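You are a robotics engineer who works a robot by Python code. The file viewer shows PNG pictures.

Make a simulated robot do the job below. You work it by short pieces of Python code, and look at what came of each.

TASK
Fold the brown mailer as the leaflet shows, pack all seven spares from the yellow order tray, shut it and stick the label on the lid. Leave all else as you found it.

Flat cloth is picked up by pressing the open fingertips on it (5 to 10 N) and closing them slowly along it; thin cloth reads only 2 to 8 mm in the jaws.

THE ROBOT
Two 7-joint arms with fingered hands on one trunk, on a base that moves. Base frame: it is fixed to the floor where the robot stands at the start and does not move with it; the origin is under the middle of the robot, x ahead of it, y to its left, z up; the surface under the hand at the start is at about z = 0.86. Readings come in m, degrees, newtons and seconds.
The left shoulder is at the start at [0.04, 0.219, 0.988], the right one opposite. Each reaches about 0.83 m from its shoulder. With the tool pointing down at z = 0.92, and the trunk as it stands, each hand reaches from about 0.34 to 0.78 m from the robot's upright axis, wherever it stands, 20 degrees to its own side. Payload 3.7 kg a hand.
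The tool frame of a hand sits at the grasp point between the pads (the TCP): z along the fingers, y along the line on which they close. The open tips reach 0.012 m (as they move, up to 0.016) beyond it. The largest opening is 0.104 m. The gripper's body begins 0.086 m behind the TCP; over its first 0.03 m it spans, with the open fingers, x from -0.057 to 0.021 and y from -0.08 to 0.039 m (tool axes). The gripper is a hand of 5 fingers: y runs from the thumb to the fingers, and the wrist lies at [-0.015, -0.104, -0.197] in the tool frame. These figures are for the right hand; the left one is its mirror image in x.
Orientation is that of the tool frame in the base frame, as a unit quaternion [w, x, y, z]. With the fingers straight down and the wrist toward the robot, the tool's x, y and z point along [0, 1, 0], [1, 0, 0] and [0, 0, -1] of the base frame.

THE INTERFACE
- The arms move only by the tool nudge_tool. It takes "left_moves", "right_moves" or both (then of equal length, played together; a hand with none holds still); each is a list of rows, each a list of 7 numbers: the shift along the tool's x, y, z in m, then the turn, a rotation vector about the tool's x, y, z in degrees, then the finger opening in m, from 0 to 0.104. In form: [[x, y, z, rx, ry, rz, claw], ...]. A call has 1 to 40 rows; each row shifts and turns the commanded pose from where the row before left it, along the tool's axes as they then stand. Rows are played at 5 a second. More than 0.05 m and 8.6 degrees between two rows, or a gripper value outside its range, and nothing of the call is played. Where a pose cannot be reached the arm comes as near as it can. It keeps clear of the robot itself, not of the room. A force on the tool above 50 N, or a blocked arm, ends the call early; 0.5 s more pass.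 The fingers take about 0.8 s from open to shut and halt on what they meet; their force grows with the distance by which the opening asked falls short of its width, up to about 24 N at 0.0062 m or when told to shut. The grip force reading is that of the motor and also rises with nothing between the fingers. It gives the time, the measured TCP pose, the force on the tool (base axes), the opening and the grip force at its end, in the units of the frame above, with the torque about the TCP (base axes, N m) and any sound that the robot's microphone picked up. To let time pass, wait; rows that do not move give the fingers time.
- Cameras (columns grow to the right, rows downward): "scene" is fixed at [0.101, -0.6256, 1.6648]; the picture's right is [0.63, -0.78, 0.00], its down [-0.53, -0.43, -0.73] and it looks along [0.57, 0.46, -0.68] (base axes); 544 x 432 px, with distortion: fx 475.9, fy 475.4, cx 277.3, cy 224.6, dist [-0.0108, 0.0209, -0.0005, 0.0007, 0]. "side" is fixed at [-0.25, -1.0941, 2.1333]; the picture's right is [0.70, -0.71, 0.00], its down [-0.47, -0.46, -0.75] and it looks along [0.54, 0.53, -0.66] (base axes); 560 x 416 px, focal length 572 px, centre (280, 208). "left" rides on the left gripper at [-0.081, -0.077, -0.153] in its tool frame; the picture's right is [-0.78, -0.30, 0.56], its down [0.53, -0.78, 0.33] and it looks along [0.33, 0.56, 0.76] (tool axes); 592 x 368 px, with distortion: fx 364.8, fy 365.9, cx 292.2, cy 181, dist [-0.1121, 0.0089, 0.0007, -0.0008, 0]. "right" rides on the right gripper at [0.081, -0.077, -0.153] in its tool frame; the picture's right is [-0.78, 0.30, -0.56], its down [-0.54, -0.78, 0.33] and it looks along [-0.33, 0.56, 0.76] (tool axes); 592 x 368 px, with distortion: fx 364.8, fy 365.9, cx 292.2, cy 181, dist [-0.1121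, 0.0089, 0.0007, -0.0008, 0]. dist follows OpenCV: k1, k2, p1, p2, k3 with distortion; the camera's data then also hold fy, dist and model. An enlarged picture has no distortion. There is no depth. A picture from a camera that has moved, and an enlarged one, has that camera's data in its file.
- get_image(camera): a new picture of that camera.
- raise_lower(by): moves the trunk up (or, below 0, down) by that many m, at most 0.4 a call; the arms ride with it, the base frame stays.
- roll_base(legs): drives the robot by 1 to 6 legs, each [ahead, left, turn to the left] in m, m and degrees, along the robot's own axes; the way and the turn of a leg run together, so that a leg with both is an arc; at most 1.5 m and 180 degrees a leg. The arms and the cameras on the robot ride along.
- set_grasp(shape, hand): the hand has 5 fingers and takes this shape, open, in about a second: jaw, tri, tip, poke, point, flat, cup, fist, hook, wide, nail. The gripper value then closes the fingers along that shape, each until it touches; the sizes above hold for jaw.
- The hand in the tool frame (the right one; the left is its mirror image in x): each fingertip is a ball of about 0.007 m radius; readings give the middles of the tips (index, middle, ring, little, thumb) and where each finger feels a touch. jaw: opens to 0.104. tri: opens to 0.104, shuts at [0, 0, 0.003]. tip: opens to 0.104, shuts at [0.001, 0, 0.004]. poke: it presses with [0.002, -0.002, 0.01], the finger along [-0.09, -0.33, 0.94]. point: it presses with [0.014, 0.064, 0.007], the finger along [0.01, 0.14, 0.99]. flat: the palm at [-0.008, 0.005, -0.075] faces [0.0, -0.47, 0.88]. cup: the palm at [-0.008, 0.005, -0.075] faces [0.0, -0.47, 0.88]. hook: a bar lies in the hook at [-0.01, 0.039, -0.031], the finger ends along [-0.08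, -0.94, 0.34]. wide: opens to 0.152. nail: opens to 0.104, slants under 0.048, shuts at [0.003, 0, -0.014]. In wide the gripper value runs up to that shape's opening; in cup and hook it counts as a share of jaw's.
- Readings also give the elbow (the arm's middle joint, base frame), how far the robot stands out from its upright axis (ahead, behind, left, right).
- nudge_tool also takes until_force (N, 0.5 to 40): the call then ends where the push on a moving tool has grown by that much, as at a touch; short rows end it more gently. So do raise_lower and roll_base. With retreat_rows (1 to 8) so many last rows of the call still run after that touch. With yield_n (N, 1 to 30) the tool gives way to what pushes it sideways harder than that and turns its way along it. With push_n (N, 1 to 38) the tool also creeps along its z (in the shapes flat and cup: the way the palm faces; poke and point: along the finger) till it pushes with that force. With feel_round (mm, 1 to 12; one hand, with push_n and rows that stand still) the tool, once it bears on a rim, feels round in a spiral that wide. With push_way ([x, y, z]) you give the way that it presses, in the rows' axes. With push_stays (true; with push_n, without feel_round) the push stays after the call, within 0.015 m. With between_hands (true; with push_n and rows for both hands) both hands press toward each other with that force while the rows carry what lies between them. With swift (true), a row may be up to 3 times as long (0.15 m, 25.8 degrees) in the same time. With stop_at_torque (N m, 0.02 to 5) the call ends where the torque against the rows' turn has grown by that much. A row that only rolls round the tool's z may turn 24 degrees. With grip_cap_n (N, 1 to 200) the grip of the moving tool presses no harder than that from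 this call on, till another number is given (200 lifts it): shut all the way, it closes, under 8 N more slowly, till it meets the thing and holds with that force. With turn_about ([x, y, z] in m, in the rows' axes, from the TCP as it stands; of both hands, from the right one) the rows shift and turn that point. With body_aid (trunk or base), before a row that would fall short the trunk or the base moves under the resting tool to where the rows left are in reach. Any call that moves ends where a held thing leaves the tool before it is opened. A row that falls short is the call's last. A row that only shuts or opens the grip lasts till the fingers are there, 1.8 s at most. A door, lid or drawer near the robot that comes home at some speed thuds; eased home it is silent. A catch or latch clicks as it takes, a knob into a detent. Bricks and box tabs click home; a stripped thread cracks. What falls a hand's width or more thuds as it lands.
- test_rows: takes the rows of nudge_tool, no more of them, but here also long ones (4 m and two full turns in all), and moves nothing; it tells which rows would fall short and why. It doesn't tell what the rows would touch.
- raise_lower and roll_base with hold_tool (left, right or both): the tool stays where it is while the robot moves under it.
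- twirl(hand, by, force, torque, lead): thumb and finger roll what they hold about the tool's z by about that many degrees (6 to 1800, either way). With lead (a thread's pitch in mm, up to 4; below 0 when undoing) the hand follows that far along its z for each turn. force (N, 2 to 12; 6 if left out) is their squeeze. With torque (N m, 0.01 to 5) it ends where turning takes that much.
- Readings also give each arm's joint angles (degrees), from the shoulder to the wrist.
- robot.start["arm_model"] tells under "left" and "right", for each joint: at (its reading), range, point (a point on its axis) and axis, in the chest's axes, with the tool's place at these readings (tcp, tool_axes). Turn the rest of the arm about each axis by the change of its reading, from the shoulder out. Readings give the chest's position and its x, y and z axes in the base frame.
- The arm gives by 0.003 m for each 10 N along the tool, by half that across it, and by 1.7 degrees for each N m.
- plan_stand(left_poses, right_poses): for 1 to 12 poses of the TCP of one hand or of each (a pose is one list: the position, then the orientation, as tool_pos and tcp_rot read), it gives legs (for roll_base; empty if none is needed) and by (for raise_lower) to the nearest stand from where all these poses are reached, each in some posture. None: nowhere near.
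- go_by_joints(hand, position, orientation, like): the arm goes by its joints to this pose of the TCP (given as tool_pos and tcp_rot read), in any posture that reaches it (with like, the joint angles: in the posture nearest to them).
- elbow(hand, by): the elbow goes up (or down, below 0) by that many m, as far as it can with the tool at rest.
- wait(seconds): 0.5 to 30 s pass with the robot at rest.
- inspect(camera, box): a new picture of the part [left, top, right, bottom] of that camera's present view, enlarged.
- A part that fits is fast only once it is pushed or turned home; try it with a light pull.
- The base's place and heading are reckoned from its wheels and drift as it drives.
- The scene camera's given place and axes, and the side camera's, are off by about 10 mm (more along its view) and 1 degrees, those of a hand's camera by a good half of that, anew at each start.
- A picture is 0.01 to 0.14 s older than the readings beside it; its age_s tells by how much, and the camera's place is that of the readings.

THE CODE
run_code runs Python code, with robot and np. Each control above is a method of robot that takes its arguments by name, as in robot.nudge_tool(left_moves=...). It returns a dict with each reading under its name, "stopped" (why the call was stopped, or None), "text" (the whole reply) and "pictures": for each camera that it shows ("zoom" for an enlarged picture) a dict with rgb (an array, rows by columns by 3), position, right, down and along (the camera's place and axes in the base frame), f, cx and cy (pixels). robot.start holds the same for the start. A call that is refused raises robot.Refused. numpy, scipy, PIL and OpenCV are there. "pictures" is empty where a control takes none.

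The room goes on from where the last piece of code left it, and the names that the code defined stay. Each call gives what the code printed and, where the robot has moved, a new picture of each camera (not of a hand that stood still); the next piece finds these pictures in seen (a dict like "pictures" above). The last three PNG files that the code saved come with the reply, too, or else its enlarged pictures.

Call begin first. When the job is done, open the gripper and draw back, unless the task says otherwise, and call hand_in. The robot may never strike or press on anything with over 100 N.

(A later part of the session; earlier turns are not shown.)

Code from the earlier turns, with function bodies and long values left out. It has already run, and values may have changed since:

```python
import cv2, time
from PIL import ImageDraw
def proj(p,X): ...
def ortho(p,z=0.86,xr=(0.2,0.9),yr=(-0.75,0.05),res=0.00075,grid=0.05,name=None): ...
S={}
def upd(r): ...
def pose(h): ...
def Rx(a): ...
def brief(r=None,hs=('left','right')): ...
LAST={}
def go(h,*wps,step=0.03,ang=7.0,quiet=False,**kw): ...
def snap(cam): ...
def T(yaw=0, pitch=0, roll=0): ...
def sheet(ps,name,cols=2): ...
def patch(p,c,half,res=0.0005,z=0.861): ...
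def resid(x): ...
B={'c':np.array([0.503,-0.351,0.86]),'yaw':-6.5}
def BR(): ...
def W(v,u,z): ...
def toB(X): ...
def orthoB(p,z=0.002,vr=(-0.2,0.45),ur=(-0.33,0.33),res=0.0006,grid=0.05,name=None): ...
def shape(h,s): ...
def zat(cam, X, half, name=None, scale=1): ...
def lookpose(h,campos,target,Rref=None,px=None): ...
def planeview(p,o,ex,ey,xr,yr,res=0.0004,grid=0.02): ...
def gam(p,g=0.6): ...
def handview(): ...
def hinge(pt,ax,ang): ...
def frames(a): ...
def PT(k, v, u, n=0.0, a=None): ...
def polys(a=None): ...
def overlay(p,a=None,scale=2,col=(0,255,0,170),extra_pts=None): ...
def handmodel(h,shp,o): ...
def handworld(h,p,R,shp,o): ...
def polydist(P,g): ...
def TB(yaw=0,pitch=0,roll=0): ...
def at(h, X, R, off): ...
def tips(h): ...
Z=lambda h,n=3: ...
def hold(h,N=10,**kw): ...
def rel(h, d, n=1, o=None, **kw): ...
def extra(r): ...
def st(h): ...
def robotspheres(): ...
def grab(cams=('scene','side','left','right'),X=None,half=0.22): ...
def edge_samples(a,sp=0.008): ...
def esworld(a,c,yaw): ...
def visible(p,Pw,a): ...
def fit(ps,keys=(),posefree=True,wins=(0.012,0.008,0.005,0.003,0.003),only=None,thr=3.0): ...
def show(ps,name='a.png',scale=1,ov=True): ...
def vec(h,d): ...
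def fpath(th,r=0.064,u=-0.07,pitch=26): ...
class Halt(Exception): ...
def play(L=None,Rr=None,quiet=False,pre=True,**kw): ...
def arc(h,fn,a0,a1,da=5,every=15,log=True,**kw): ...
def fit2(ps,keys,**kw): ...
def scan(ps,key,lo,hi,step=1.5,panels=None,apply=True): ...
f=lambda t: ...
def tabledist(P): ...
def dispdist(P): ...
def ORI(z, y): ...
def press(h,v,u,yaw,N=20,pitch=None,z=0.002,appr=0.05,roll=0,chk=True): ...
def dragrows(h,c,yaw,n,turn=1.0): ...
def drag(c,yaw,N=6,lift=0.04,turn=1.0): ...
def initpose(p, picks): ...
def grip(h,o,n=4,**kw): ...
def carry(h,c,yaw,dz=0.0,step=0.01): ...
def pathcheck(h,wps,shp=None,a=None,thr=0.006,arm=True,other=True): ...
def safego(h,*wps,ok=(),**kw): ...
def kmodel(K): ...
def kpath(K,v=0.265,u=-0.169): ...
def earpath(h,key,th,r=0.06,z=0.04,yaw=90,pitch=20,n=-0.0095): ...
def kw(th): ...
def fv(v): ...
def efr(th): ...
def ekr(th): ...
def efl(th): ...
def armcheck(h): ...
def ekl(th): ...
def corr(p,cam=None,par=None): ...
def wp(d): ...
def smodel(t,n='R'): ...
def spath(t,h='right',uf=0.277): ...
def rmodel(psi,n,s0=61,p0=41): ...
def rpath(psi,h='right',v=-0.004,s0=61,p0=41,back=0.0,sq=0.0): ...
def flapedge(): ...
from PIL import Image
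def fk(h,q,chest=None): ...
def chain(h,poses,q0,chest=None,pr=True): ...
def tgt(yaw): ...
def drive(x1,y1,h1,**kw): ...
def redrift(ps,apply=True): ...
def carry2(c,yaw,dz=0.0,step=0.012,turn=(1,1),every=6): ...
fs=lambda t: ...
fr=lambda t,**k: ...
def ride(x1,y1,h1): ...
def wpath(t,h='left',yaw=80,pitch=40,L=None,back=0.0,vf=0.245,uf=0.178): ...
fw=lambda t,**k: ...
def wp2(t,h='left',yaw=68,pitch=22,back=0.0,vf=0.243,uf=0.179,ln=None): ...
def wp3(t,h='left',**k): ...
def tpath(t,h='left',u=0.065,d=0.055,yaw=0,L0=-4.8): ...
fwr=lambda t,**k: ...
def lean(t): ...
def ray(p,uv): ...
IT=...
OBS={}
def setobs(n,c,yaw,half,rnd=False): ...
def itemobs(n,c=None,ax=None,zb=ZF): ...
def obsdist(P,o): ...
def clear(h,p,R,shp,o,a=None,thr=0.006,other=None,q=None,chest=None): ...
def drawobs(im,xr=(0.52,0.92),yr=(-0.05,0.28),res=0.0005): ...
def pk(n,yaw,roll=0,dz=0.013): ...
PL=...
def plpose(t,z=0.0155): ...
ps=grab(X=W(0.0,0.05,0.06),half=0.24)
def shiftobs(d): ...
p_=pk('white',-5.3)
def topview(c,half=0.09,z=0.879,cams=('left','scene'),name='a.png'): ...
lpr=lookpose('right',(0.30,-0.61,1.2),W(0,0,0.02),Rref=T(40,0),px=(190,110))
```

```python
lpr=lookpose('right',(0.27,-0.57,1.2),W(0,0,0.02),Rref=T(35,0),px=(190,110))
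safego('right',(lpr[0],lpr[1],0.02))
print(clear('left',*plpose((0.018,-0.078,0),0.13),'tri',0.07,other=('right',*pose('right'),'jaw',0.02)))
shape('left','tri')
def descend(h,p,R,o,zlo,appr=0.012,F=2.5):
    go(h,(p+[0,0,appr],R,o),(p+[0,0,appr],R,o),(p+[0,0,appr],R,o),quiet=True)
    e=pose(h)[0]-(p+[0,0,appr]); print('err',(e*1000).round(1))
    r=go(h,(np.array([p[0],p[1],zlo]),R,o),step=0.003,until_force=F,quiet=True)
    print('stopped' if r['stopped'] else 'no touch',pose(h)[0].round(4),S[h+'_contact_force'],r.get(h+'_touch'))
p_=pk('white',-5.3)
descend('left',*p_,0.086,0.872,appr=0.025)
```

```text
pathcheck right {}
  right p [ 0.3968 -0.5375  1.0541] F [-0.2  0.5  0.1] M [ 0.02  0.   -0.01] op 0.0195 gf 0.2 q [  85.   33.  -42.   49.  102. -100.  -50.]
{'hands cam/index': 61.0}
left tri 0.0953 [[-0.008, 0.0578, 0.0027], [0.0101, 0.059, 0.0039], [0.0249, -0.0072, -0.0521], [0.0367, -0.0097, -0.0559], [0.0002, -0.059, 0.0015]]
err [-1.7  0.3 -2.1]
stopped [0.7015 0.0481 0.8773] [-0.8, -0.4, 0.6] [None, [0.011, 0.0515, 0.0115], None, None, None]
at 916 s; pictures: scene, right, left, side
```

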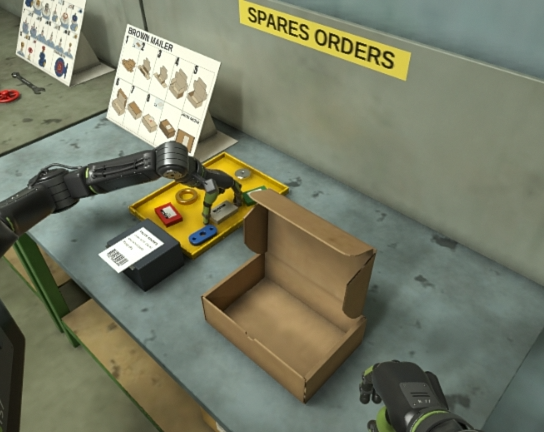

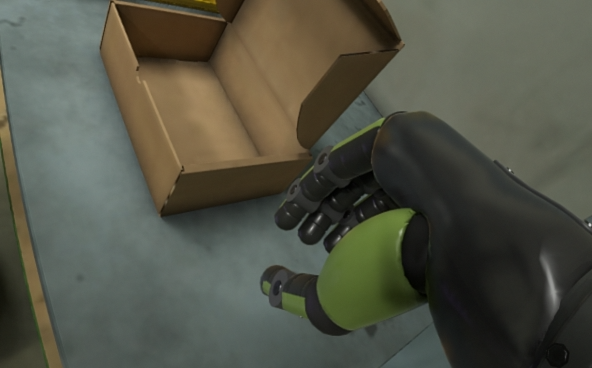

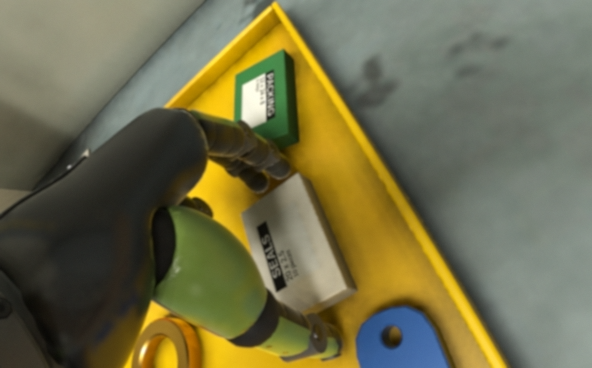

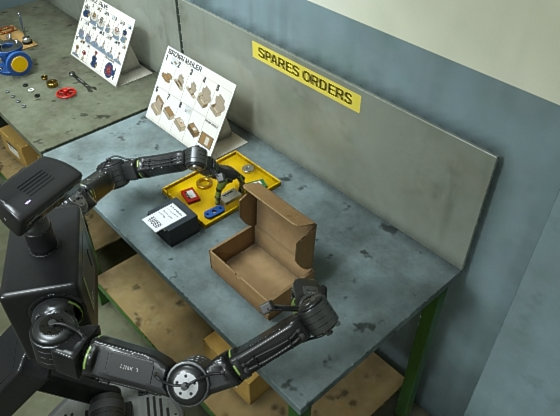

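```python
def grasp(h,cap=10,up=0.0008,lift=0.05):
    rel(h,[0,0,up],1,quiet=True)
    r=play([[0,0,0,0,0,0,0.0]]*3 if h=='left' else None,[[0,0,0,0,0,0,0.0]]*3 if h=='right' else None,quiet=True,grip_cap_n=cap)
    print('op',S[h+'_opening'],'gf',S[h+'_finger_force'],'F',S[h+'_contact_force'],r.get(h+'_touch')); LAST['zg']=pose(h)[0][2]
    rel(h,[0,0,0.016],2,quiet=True); rel(h,[0,0,lift-0.016],2,quiet=True)
    r=upd(robot.wait(seconds=1.0)); extra(r); print('op',S[h+'_opening'],'mean F',r.get(h+'_mean force'),r.get(h+'_touch'))
grasp('left')
ps=grab(X=pose('left')[0],half=0.08); show(ps[:3],'a.png',ov=False)
```

```text
op 0.0658 gf 10.1 F [-0.4, -1.7, 0.5] [[-0.0097, 0.0317, 0.004], [0.0094, 0.0319, 0.0038], None, None, [0.0003, -0.037, 0.0035]]
op 0.064 mean F [0.09, 0.21, -0.26] [[-0.0077, 0.0323, 0.0043], [0.0091, 0.0319, 0.004], None, None, [0.0002, -0.0378, 0.0031]]
at 922 s; pictures: scene, left, side, a.png
```

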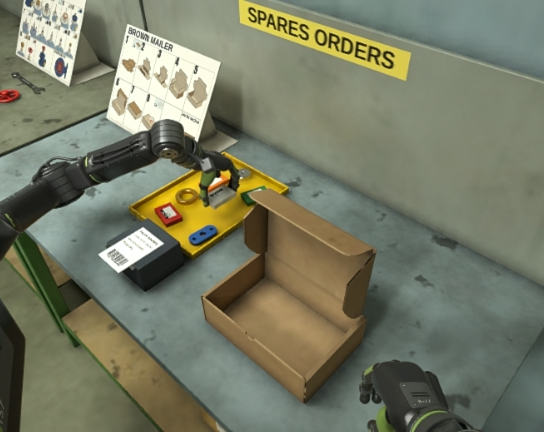

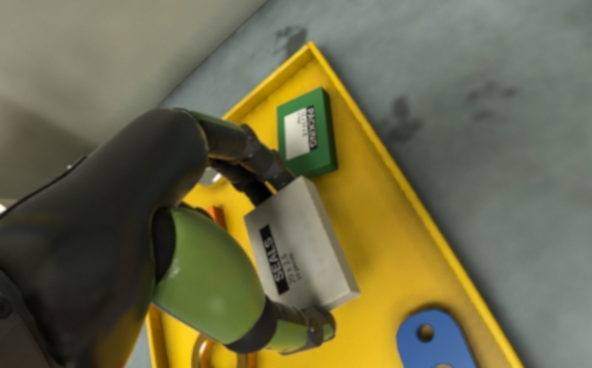

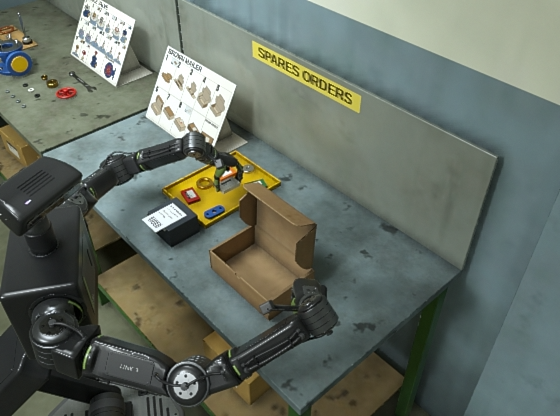

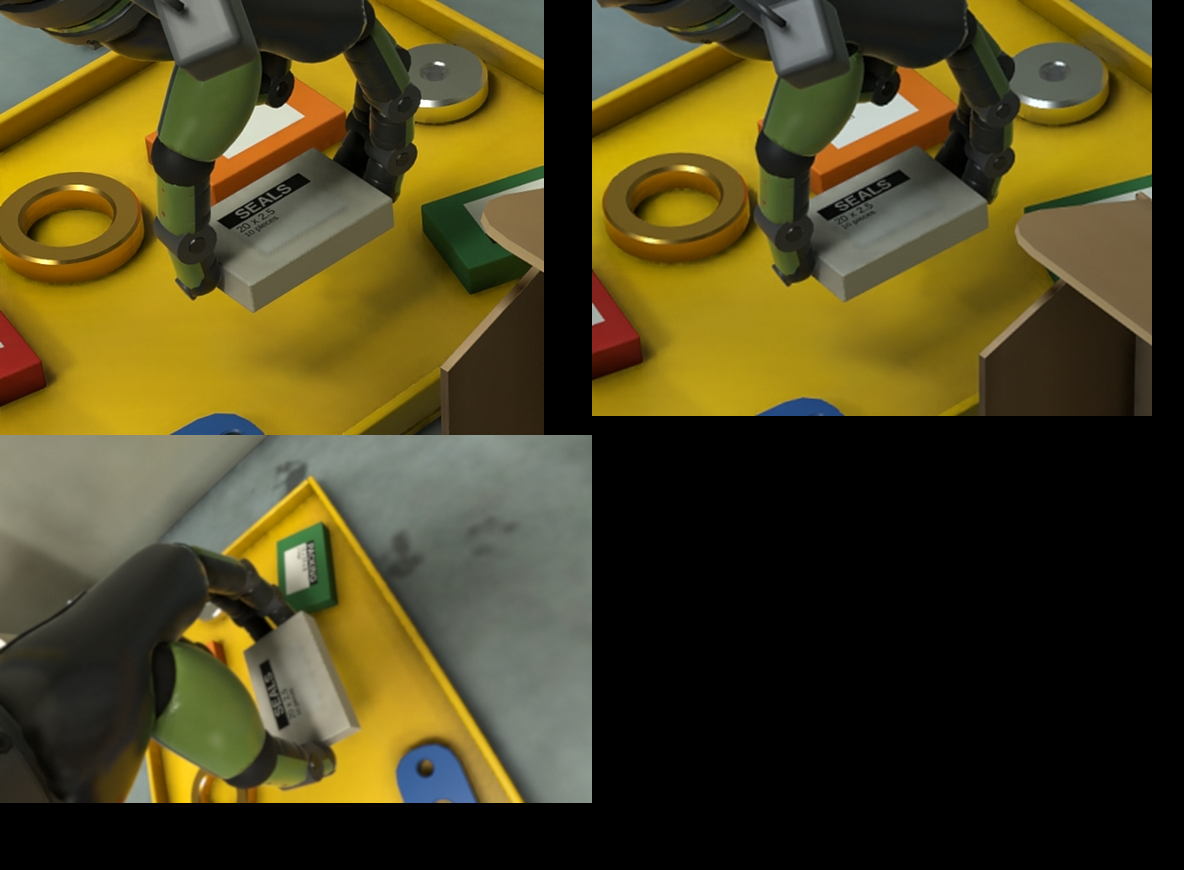

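```python
OBS.pop('white')
def tobox(t,zh=0.10):
    p,R=pose('left'); Rp=TB(t[2],0,t[3] if len(t)>3 else 0); Rm=TB(min(t[2],-15) if t[2]>-45 else -60,0,t[3] if len(t)>3 else 0)
    wps=[(np.array([p[0]-0.02,p[1],0.975]),R),(np.array([0.52,-0.02,0.99]),Rm),(W(-0.05,0.15,0.12),Rm),(W(-0.05,t[1]+0.01,0.115),Rp),(W(t[0],t[1],zh),Rp)]
    safego('left',*wps)
tobox(PL['white'][1])
ps=grab(X=W(0.0,0.0,0.06),half=0.2); a0=dict(c=B['c'].copy(),yaw=B['yaw']); fit2(ps[2:3],[]); fit2(ps,[]); show(ps,'a.png')
```

```text
pathcheck left {}
  left p [ 0.5335 -0.3668  0.962 ] F [0.  0.4 0.2] M [ 0.01  0.   -0.03] op 0.0641 gf 9.9 q [ 98.   2. -92.  67.  61. -93.  90.]
fit c [ 0.5217 -0.2864] yaw -4.4 {} med 0.37 n 191
fit c [ 0.5216 -0.2853] yaw -4.1 {} med 0.83 n 1388
at 928 s; pictures: scene, left, side, a.png
```

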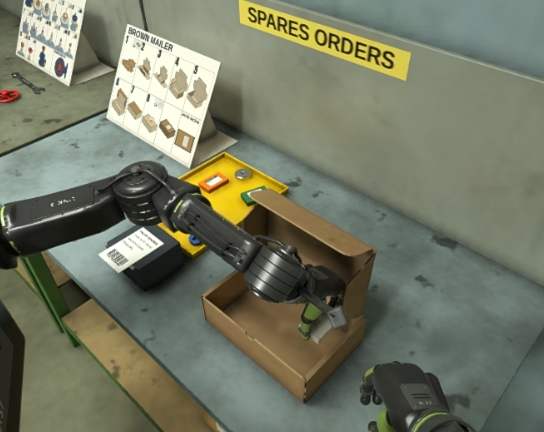

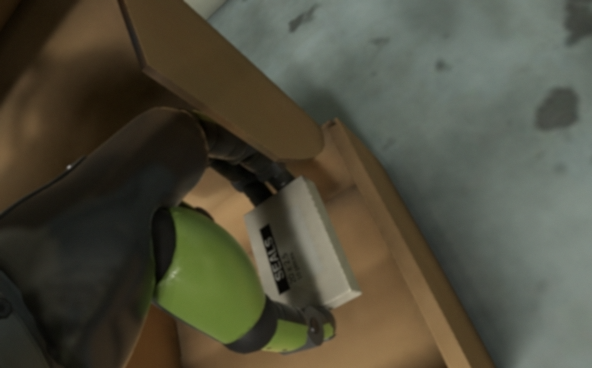

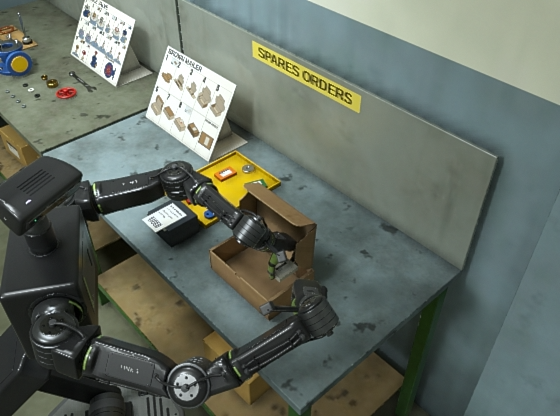

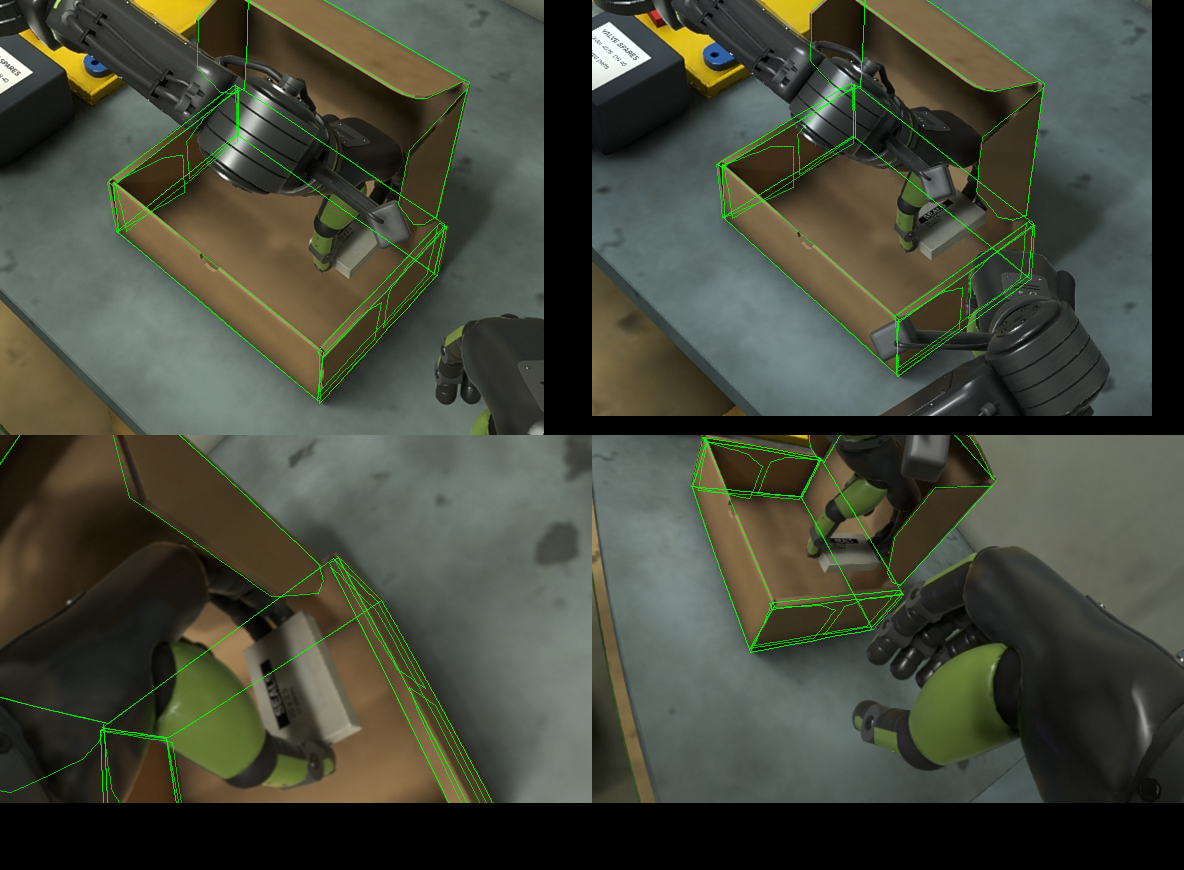

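```python
def place(t,o,zt=0.0145,zh=0.10):
    Rp=TB(t[2],0,t[3] if len(t)>3 else 0)
    go('left',(W(t[0],t[1],zt+0.02),Rp),step=0.02,quiet=True,until_force=4)
    if LAST['r']['stopped']: raise Halt('early touch')
    r=go('left',(W(t[0],t[1],zt-0.005),Rp),step=0.003,until_force=2.5,quiet=True)
    print('touch' if r['stopped'] else 'no touch',toB(pose('left')[0]).round(4),S['left_contact_force'])
    if toB(pose('left')[0])[2]>zt+0.007: raise Halt('high')
    rel('left',[0,0,0.0008],1,quiet=True)
    grip('left',o,3)
    rel('left',[0,0,0.02],2,quiet=True); rel('left',[-0.004,0,zh-zt-0.02],3,quiet=True)
def totray(p_,o,hz=0.06):
    p,R=pose('left'); u=toB(p)[1]; yw=np.degrees(np.arctan2(R[1,1],R[0,1]))-B['yaw']; Rm=TB(-15 if yw>-45 else -60)
    safego('left',(W(-0.05,u+0.01,0.115),R),(W(-0.05,0.15,0.12),Rm),(np.array([0.52,-0.02,0.99]),Rm),(np.array([p_[0][0]-0.02,p_[0][1],0.975]),p_[1],o),(p_[0]+[0,0,hz],p_[1],o))
place((0.02,-0.079,0),0.078)
ps=grab(X=W(0.0,0.0,0.06),half=0.16); show(ps,'b.png',ov=False)
p_=pk('green',-25); totray(p_,0.086)
topview(IT['green']['c'],0.08,cams=('left',))
```

```text
touch [ 0.02   -0.0776  0.0156] [-0.2, -0.3, 1.8]
  left idx [ 0.0682 -0.0869  0.0121] th [-0.0256 -0.0783  0.0134] F [ 0.1  0.2 -0.5] op 0.0785 
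pathcheck left {}
  left p [0.8034 0.0278 0.9363] F [-1.  -0.3 -1. ] M [-0.01  0.02 -0.02] op 0.0853 gf 0.1 q [ 92.  59. -86.  65.  79. -60.  15.]
at 943 s; pictures: scene, left, side, b.png, a.png
```

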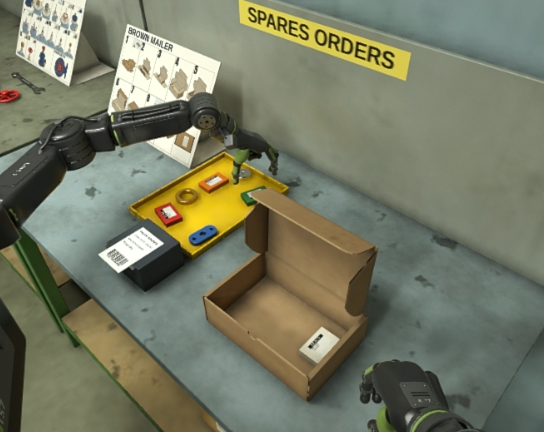

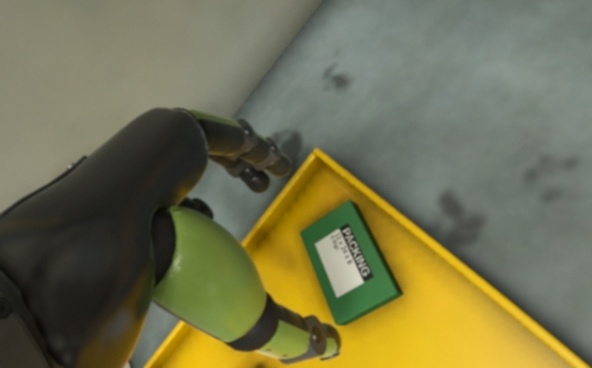

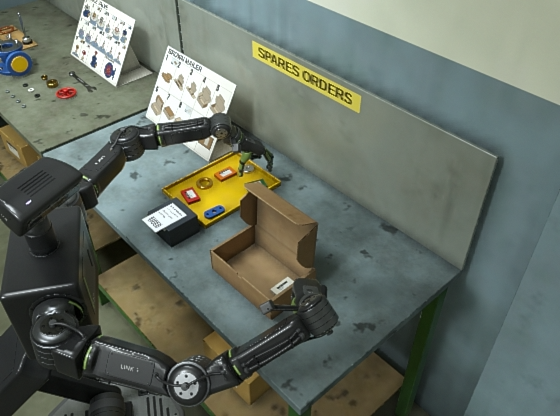

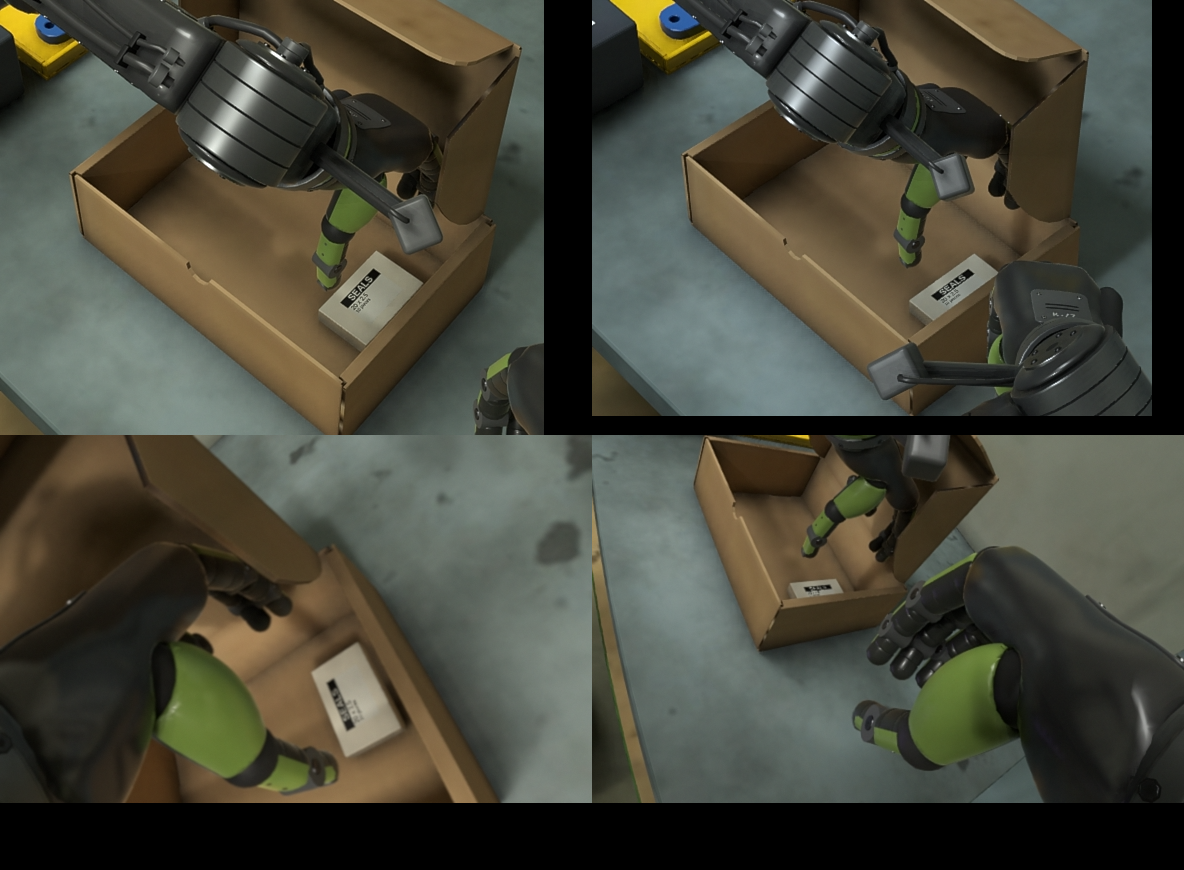

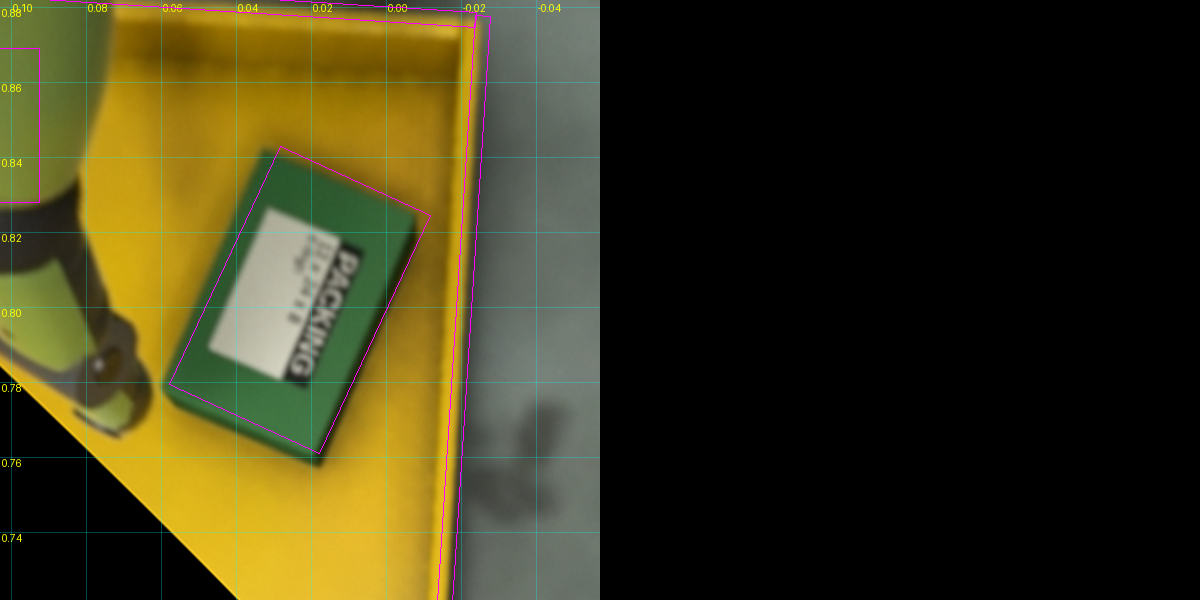

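```python
IT['green']['c']=tuple(np.array(IT['green']['c'])+[-0.001,0.0025]); p_=pk('green',-24.5)
descend('left',*p_,0.086,0.872,appr=0.025)
grasp('left'); OBS.pop('green')
def refit(name='a.png',half=0.2):
    ps=grab(X=W(0.0,0.0,0.06),half=half); fit2(ps,[]); show(ps,name); return ps
ps=refit()
```

```text
err [-1.2 -2.1  3. ]
stopped [0.8019 0.0244 0.8767] [0.0, 0.7, -0.1] [None, [0.0122, 0.051, 0.0117], None, None, None]
op 0.0652 gf 9.7 F [0.2, 0.2, 0.7] [[-0.0088, 0.035, 0.0036], [0.0091, 0.034, 0.0041], None, None, [0.0001, -0.0362, 0.0029]]
op 0.0656 mean F [0.06, 0.18, -0.3] [[-0.0092, 0.0347, 0.0043], [0.008, 0.0343, 0.0035], None, None, [0.0007, -0.0363, 0.0027]]
fit c [ 0.5248 -0.2864] yaw -3.3 {} med 0.8 n 1732
at 953 s; pictures: scene, left, side, a.png
```

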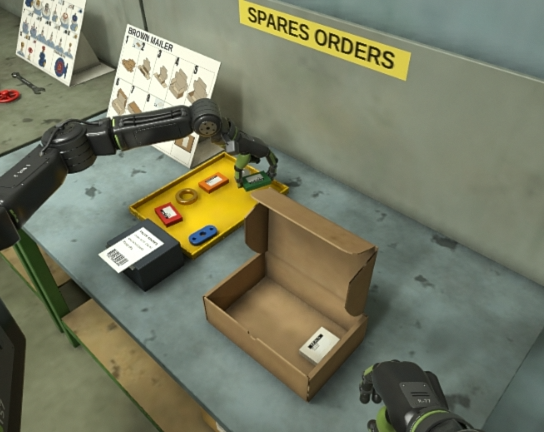

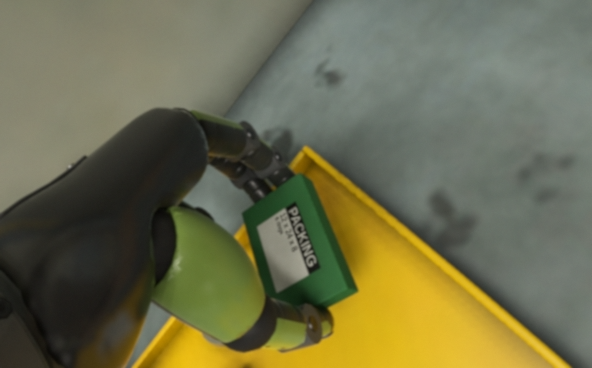

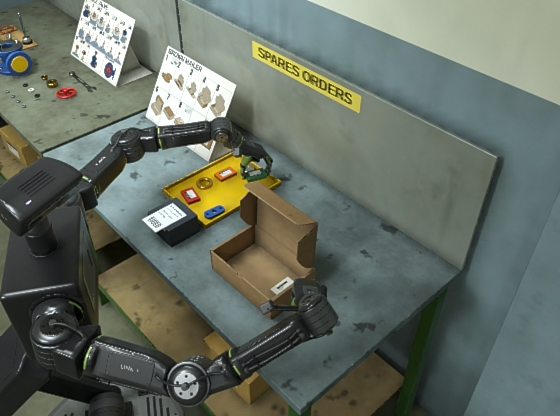

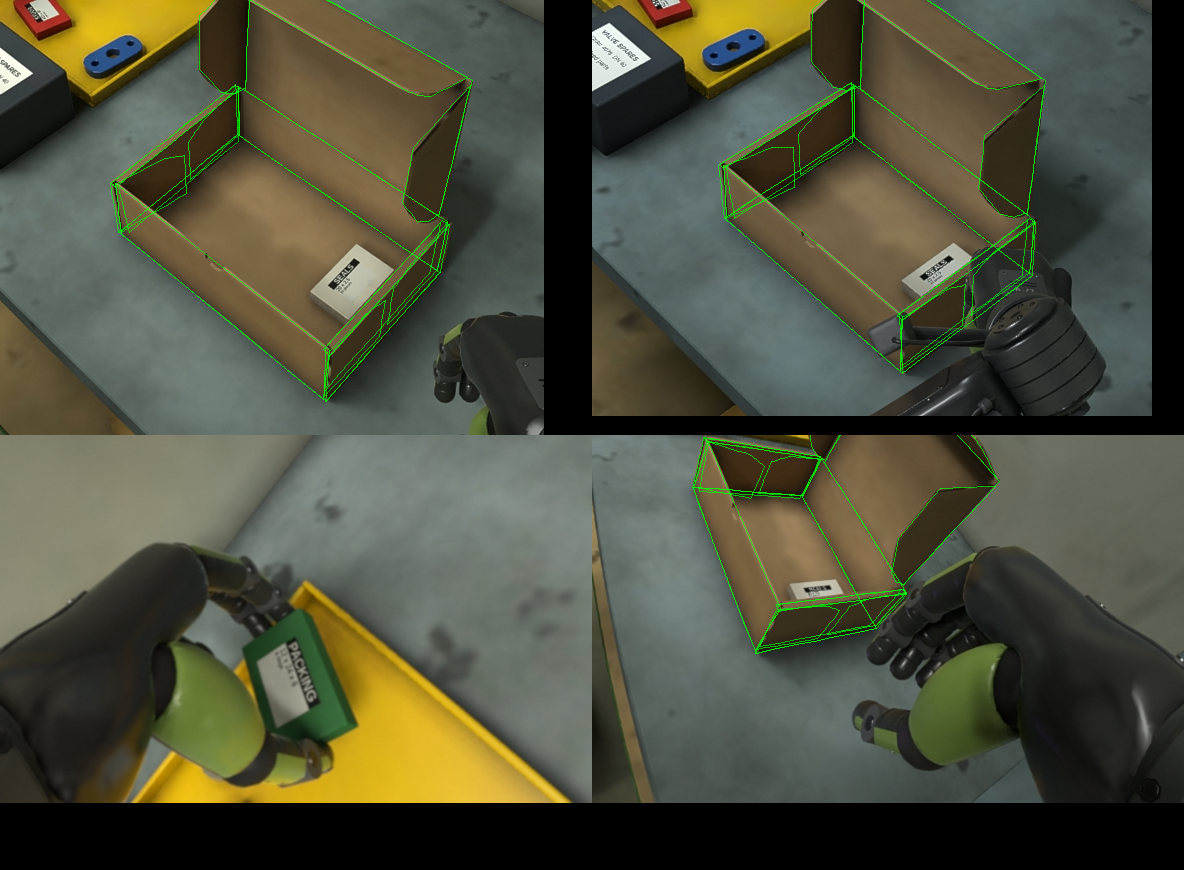

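```python
def floorview(name='b.png',z=0.0155,cams=('scene',)):
    ims=[]
    for cam in cams:
        p=zat(cam,W(0,0,0.02),0.14) if cam in('scene','side') else corr(snap(cam))
        vs=np.arange(0.1,-0.1,-0.0005); us=np.arange(0.14,-0.14,-0.0005); V,U=np.meshgrid(vs,us,indexing='ij')
        P=np.stack([V,U,np.full_like(V,z)],-1)@BR().T+B['c']; uv=proj(p,P).astype(np.float32)
        im=Image.fromarray(cv2.remap(np.ascontiguousarray(p['rgb']),uv[...,0],uv[...,1],cv2.INTER_CUBIC)); d=ImageDraw.Draw(im,'RGBA')
        for v in np.arange(-0.08,0.081,0.02): r=(0.1-v)/0.0005; d.line([(0,r),(560,r)],fill=(0,255,255,70)); d.text((2,r),'%.2f'%v,fill=(255,255,0,255))
        for u in np.arange(-0.12,0.121,0.02): c=(0.14-u)/0.0005; d.line([(c,0),(c,400)],fill=(0,255,255,70)); d.text((c+2,2),'%.2f'%u,fill=(255,255,0,255))
        ims.append(im)
    sheet(ims,name,cols=len(ims))
t=(0.015,-0.027,0); tobox(t); place(t,0.078)
p_=pk('orange',-6.3); totray(p_,0.084)
topview(IT['orange']['c'],0.08,cams=('left','scene')); fit2(grab(('scene','side','right'),X=W(0,0,0.06)),[]); floorview(cams=('scene','right'))
```

```text
pathcheck left {}
  left p [ 0.539  -0.3107  0.9635] F [ 0.6  1.  -0.9] M [ 0.01  0.01 -0.01] op 0.0655 gf 10.0 q [100.  13. -93.  81.  63. -95.  95.]
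touch [ 0.0151 -0.0279  0.0155] [0.5, 0.4, 1.4]
  left idx [ 0.0602 -0.0354  0.0134] th [-0.0324 -0.0264  0.0144] F [-0.7  0.1  0.2] op 0.0787 
pathcheck left {}
  left p [0.771  0.1494 0.9341] F [-0.4  0.3  0.2] M [-0.05  0.   -0.02] op 0.0838 gf 0.0 q [ 91.  76. -86.  80.  70. -63.  34.]
fit c [ 0.5246 -0.2864] yaw -3.3 {} med 0.86 n 1768
at 975 s; pictures: scene, left, side, a.png, b.png
```

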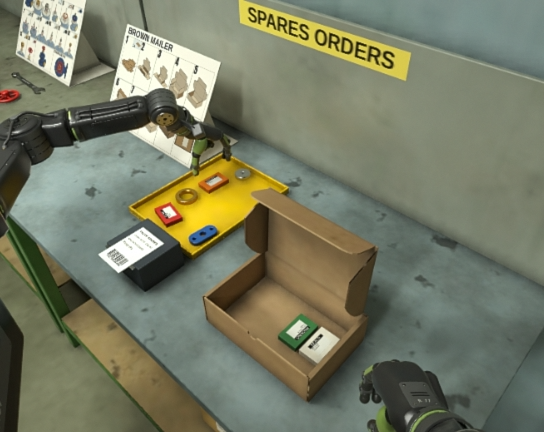

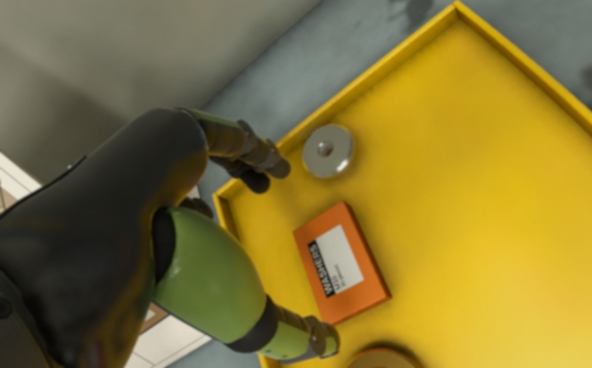

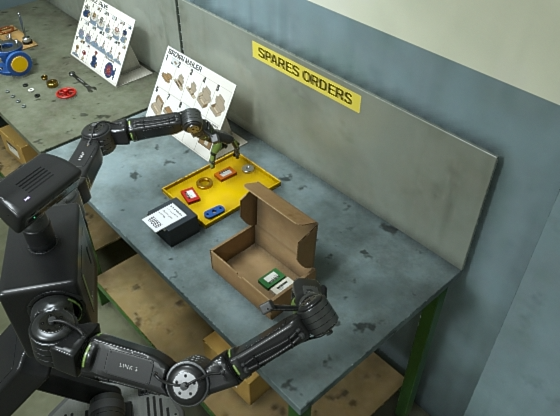

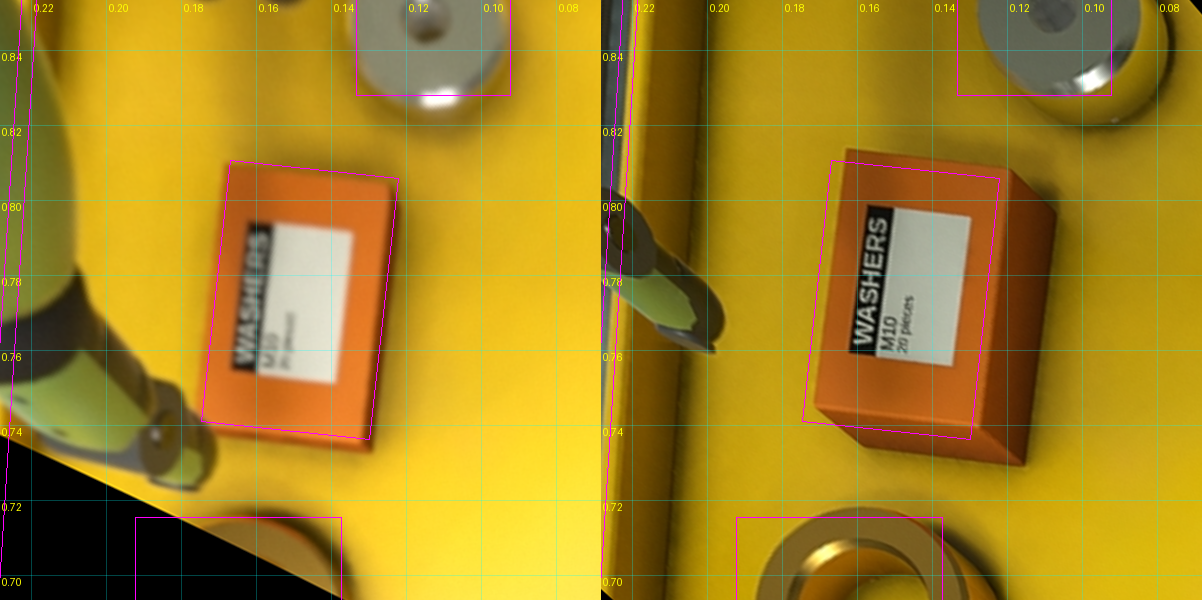

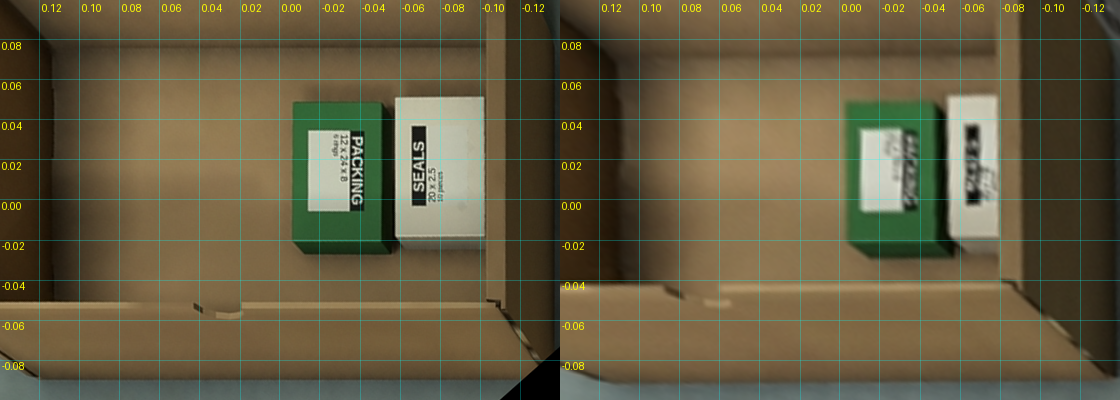

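```python
IT['orange']['c']=tuple(np.array(IT['orange']['c'])+[-0.0005,0.001]); p_=pk('orange',-6.3)
descend('left',*p_,0.082,0.872,appr=0.025)
if pose('left')[0][2]>0.8795: raise Halt('high')
grasp('left'); OBS.pop('orange')
if not 0.06<S['left_opening']<0.072: raise Halt('grasp')
t=(0.015,0.024,0); tobox(t); place(t,0.078)
p_=pk('blue',-9.8,15); print(clear('left',*p_,'tri',0.083)); totray(p_,0.084)
topview(IT['blue']['c'],0.07,z=0.875,cams=('left','scene')); fit2(grab(('scene','side','right'),X=W(0,0,0.06)),[]); floorview(cams=('scene','right'))
```

```text
err [-0.5 -1.3  3.8]
stopped [0.7733 0.1484 0.8776] [0.5, 0.8, 0.0] [None, [0.0125, 0.049, 0.0119], None, None, None]
op 0.0642 gf 9.8 F [-0.7, -0.7, -0.1] [[-0.0089, 0.0351, 0.0041], [0.0078, 0.0351, 0.004], None, None, [-0.0005, -0.0356, 0.0023]]
op 0.0642 mean F [0.01, 0.01, -1.0] [[-0.0084, 0.0346, 0.0044], [0.0079, 0.0352, 0.0042], None, None, [0.0, -0.0347, 0.003]]
pathcheck left {}
  left p [ 0.5409 -0.2643  0.9574] F [-0.1  0.3 -1.1] M [0.02 0.   0.03] op 0.0642 gf 10.1 q [100.  22. -94.  93.  62. -95.  98.]
touch [0.0137 0.0247 0.0164] [0.3, -1.1, 1.2]
  left idx [0.0578 0.0165 0.0135] th [-0.035   0.0247  0.0149] F [-0.2 -0.8 -0.6] op 0.0779 
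{'index-blue': 5.4, 'thumb-rimF': 0.2}
pathcheck left {}
  left p [0.6115 0.0236 0.938 ] F [ 0.8 -0.3  0.6] M [-0.01  0.01  0.03] op 0.0837 gf 0.0 q [ 99.  68. -95. 119.  55. -92.  67.]
fit c [ 0.5248 -0.2864] yaw -3.2 {} med 0.82 n 1787
at 1003 s; pictures: scene, left, side, a.png, b.png
```

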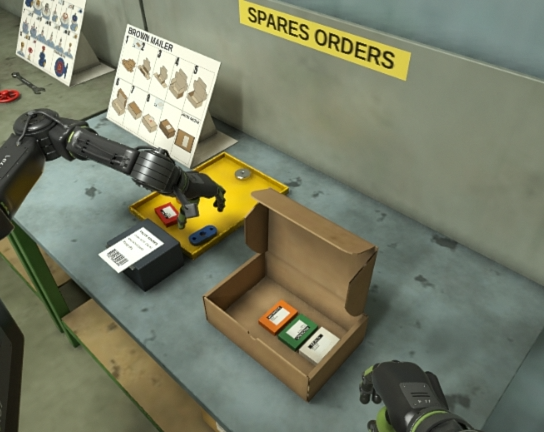

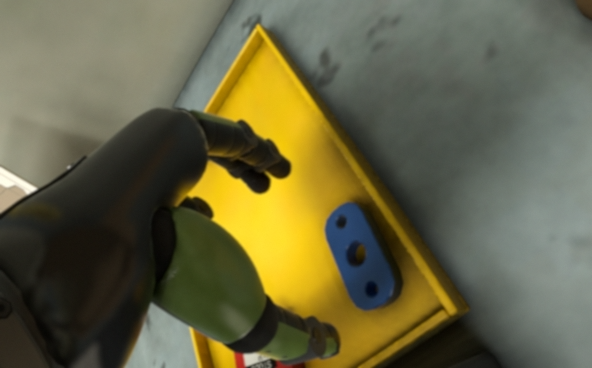

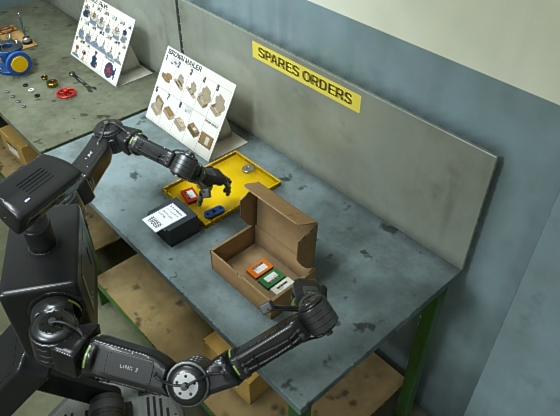

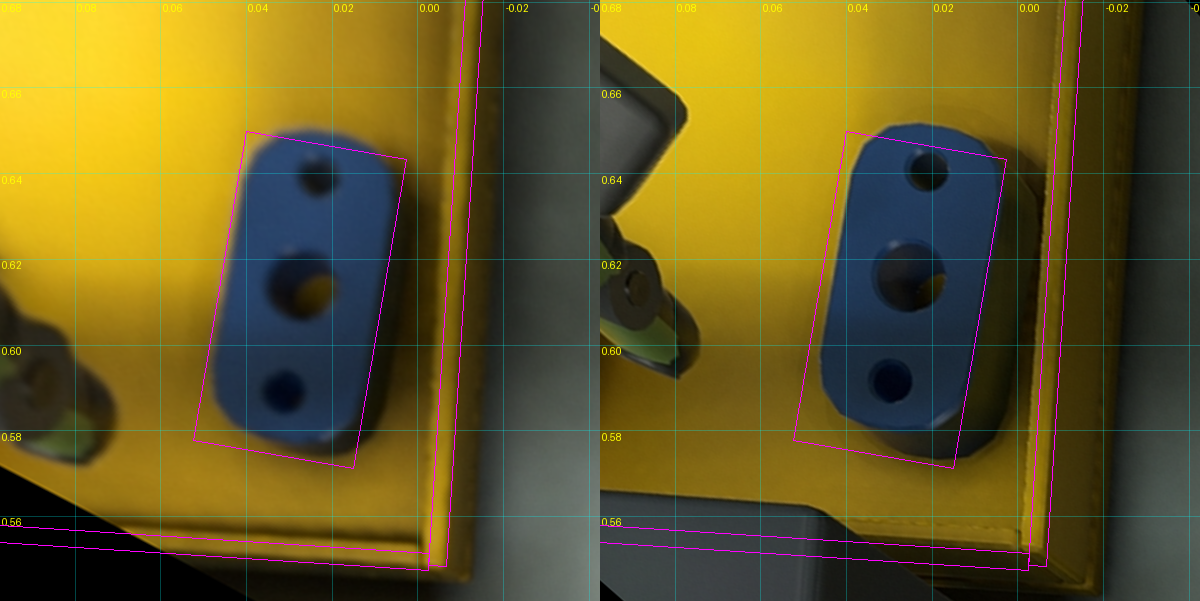

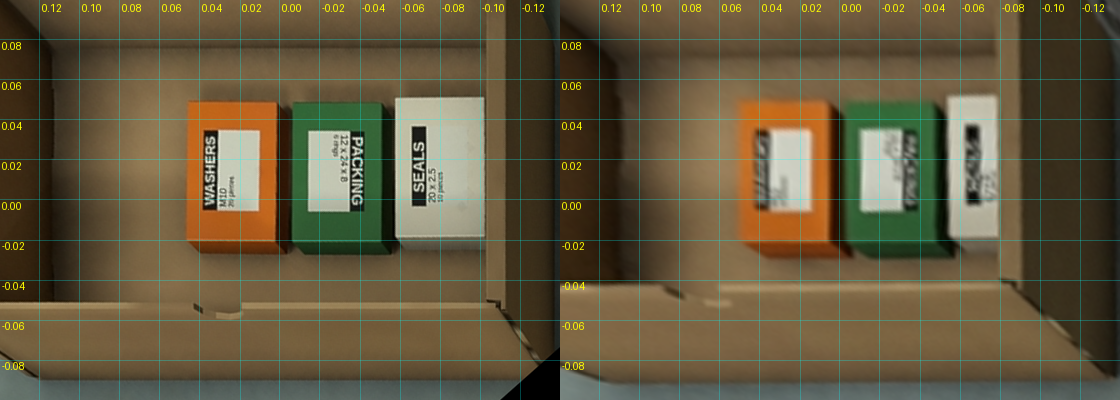

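```python
IT['blue']['c']=(0.6138,0.0272); itemobs('blue')
for roll in (6,8,10): print(roll,clear('left',*plpose((0.014,0.071,0,roll)),'tri',0.08,thr=0.008),clear('left',*plpose((0.014,0.071,0,roll),0.1),'tri',0.08,thr=0.008))
p_=pk('blue',-9.5,8); p_=(p_[0]+p_[1]@np.array([-0.001,0.001,0]),p_[1])
descend('left',*p_,0.083,0.872,appr=0.025)
if pose('left')[0][2]>0.8805: raise Halt('high')
grasp('left',up=0.0003)
ps=grab(X=pose('left')[0],half=0.08); show(ps[:3],'a.png',ov=False)
```

```text
6 {'f0-base': 3.1, 'index-base': 1.4, 'thumb-base': 2.7, 'f2-FL': 6.3, 'f2-KL': 5.1, 'f2-PL': 6.9, 'f2-IL': 5.7, 'palm-WL': 4.3, 'f0-table': 6.6, 'index-table': 4.9, 'thumb-table': 6.2} {'f2-WL': -1.3, 'palm-WL': -1.4}
8 {'f0-base': 3.4, 'index-base': 1.2, 'thumb-base': 2.7, 'f2-FL': 7.6, 'f2-KL': 6.7, 'f2-IL': 7.4, 'palm-WL': 6.4, 'f0-table': 6.9, 'index-table': 4.7, 'thumb-table': 6.2} {'f2-WL': 0.3, 'palm-WL': 1.7}
10 {'f0-base': 3.8, 'index-base': 1.0, 'thumb-base': 2.7, 'f0-table': 7.3, 'index-table': 4.5, 'thumb-table': 6.2} {'f2-WL': 2.1, 'palm-WL': 4.9}
err [ 2.7  3.  -2.6]
stopped [0.6144 0.0264 0.8778] [1.0, 0.4, 0.7] None
op 0.0647 gf 9.8 F [-0.2, -0.4, 1.9] [[-0.009, 0.0355, 0.0052], [0.0072, 0.0335, 0.003], None, None, [-0.0004, -0.0373, 0.0032]]
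op 0.0645 mean F [-0.02, -0.14, -1.7] [[-0.0086, 0.0337, 0.0044], [0.008, 0.0343, 0.0047], None, None, [-0.0004, -0.0369, 0.0023]]
at 1011 s; pictures: scene, left, side, a.png
```

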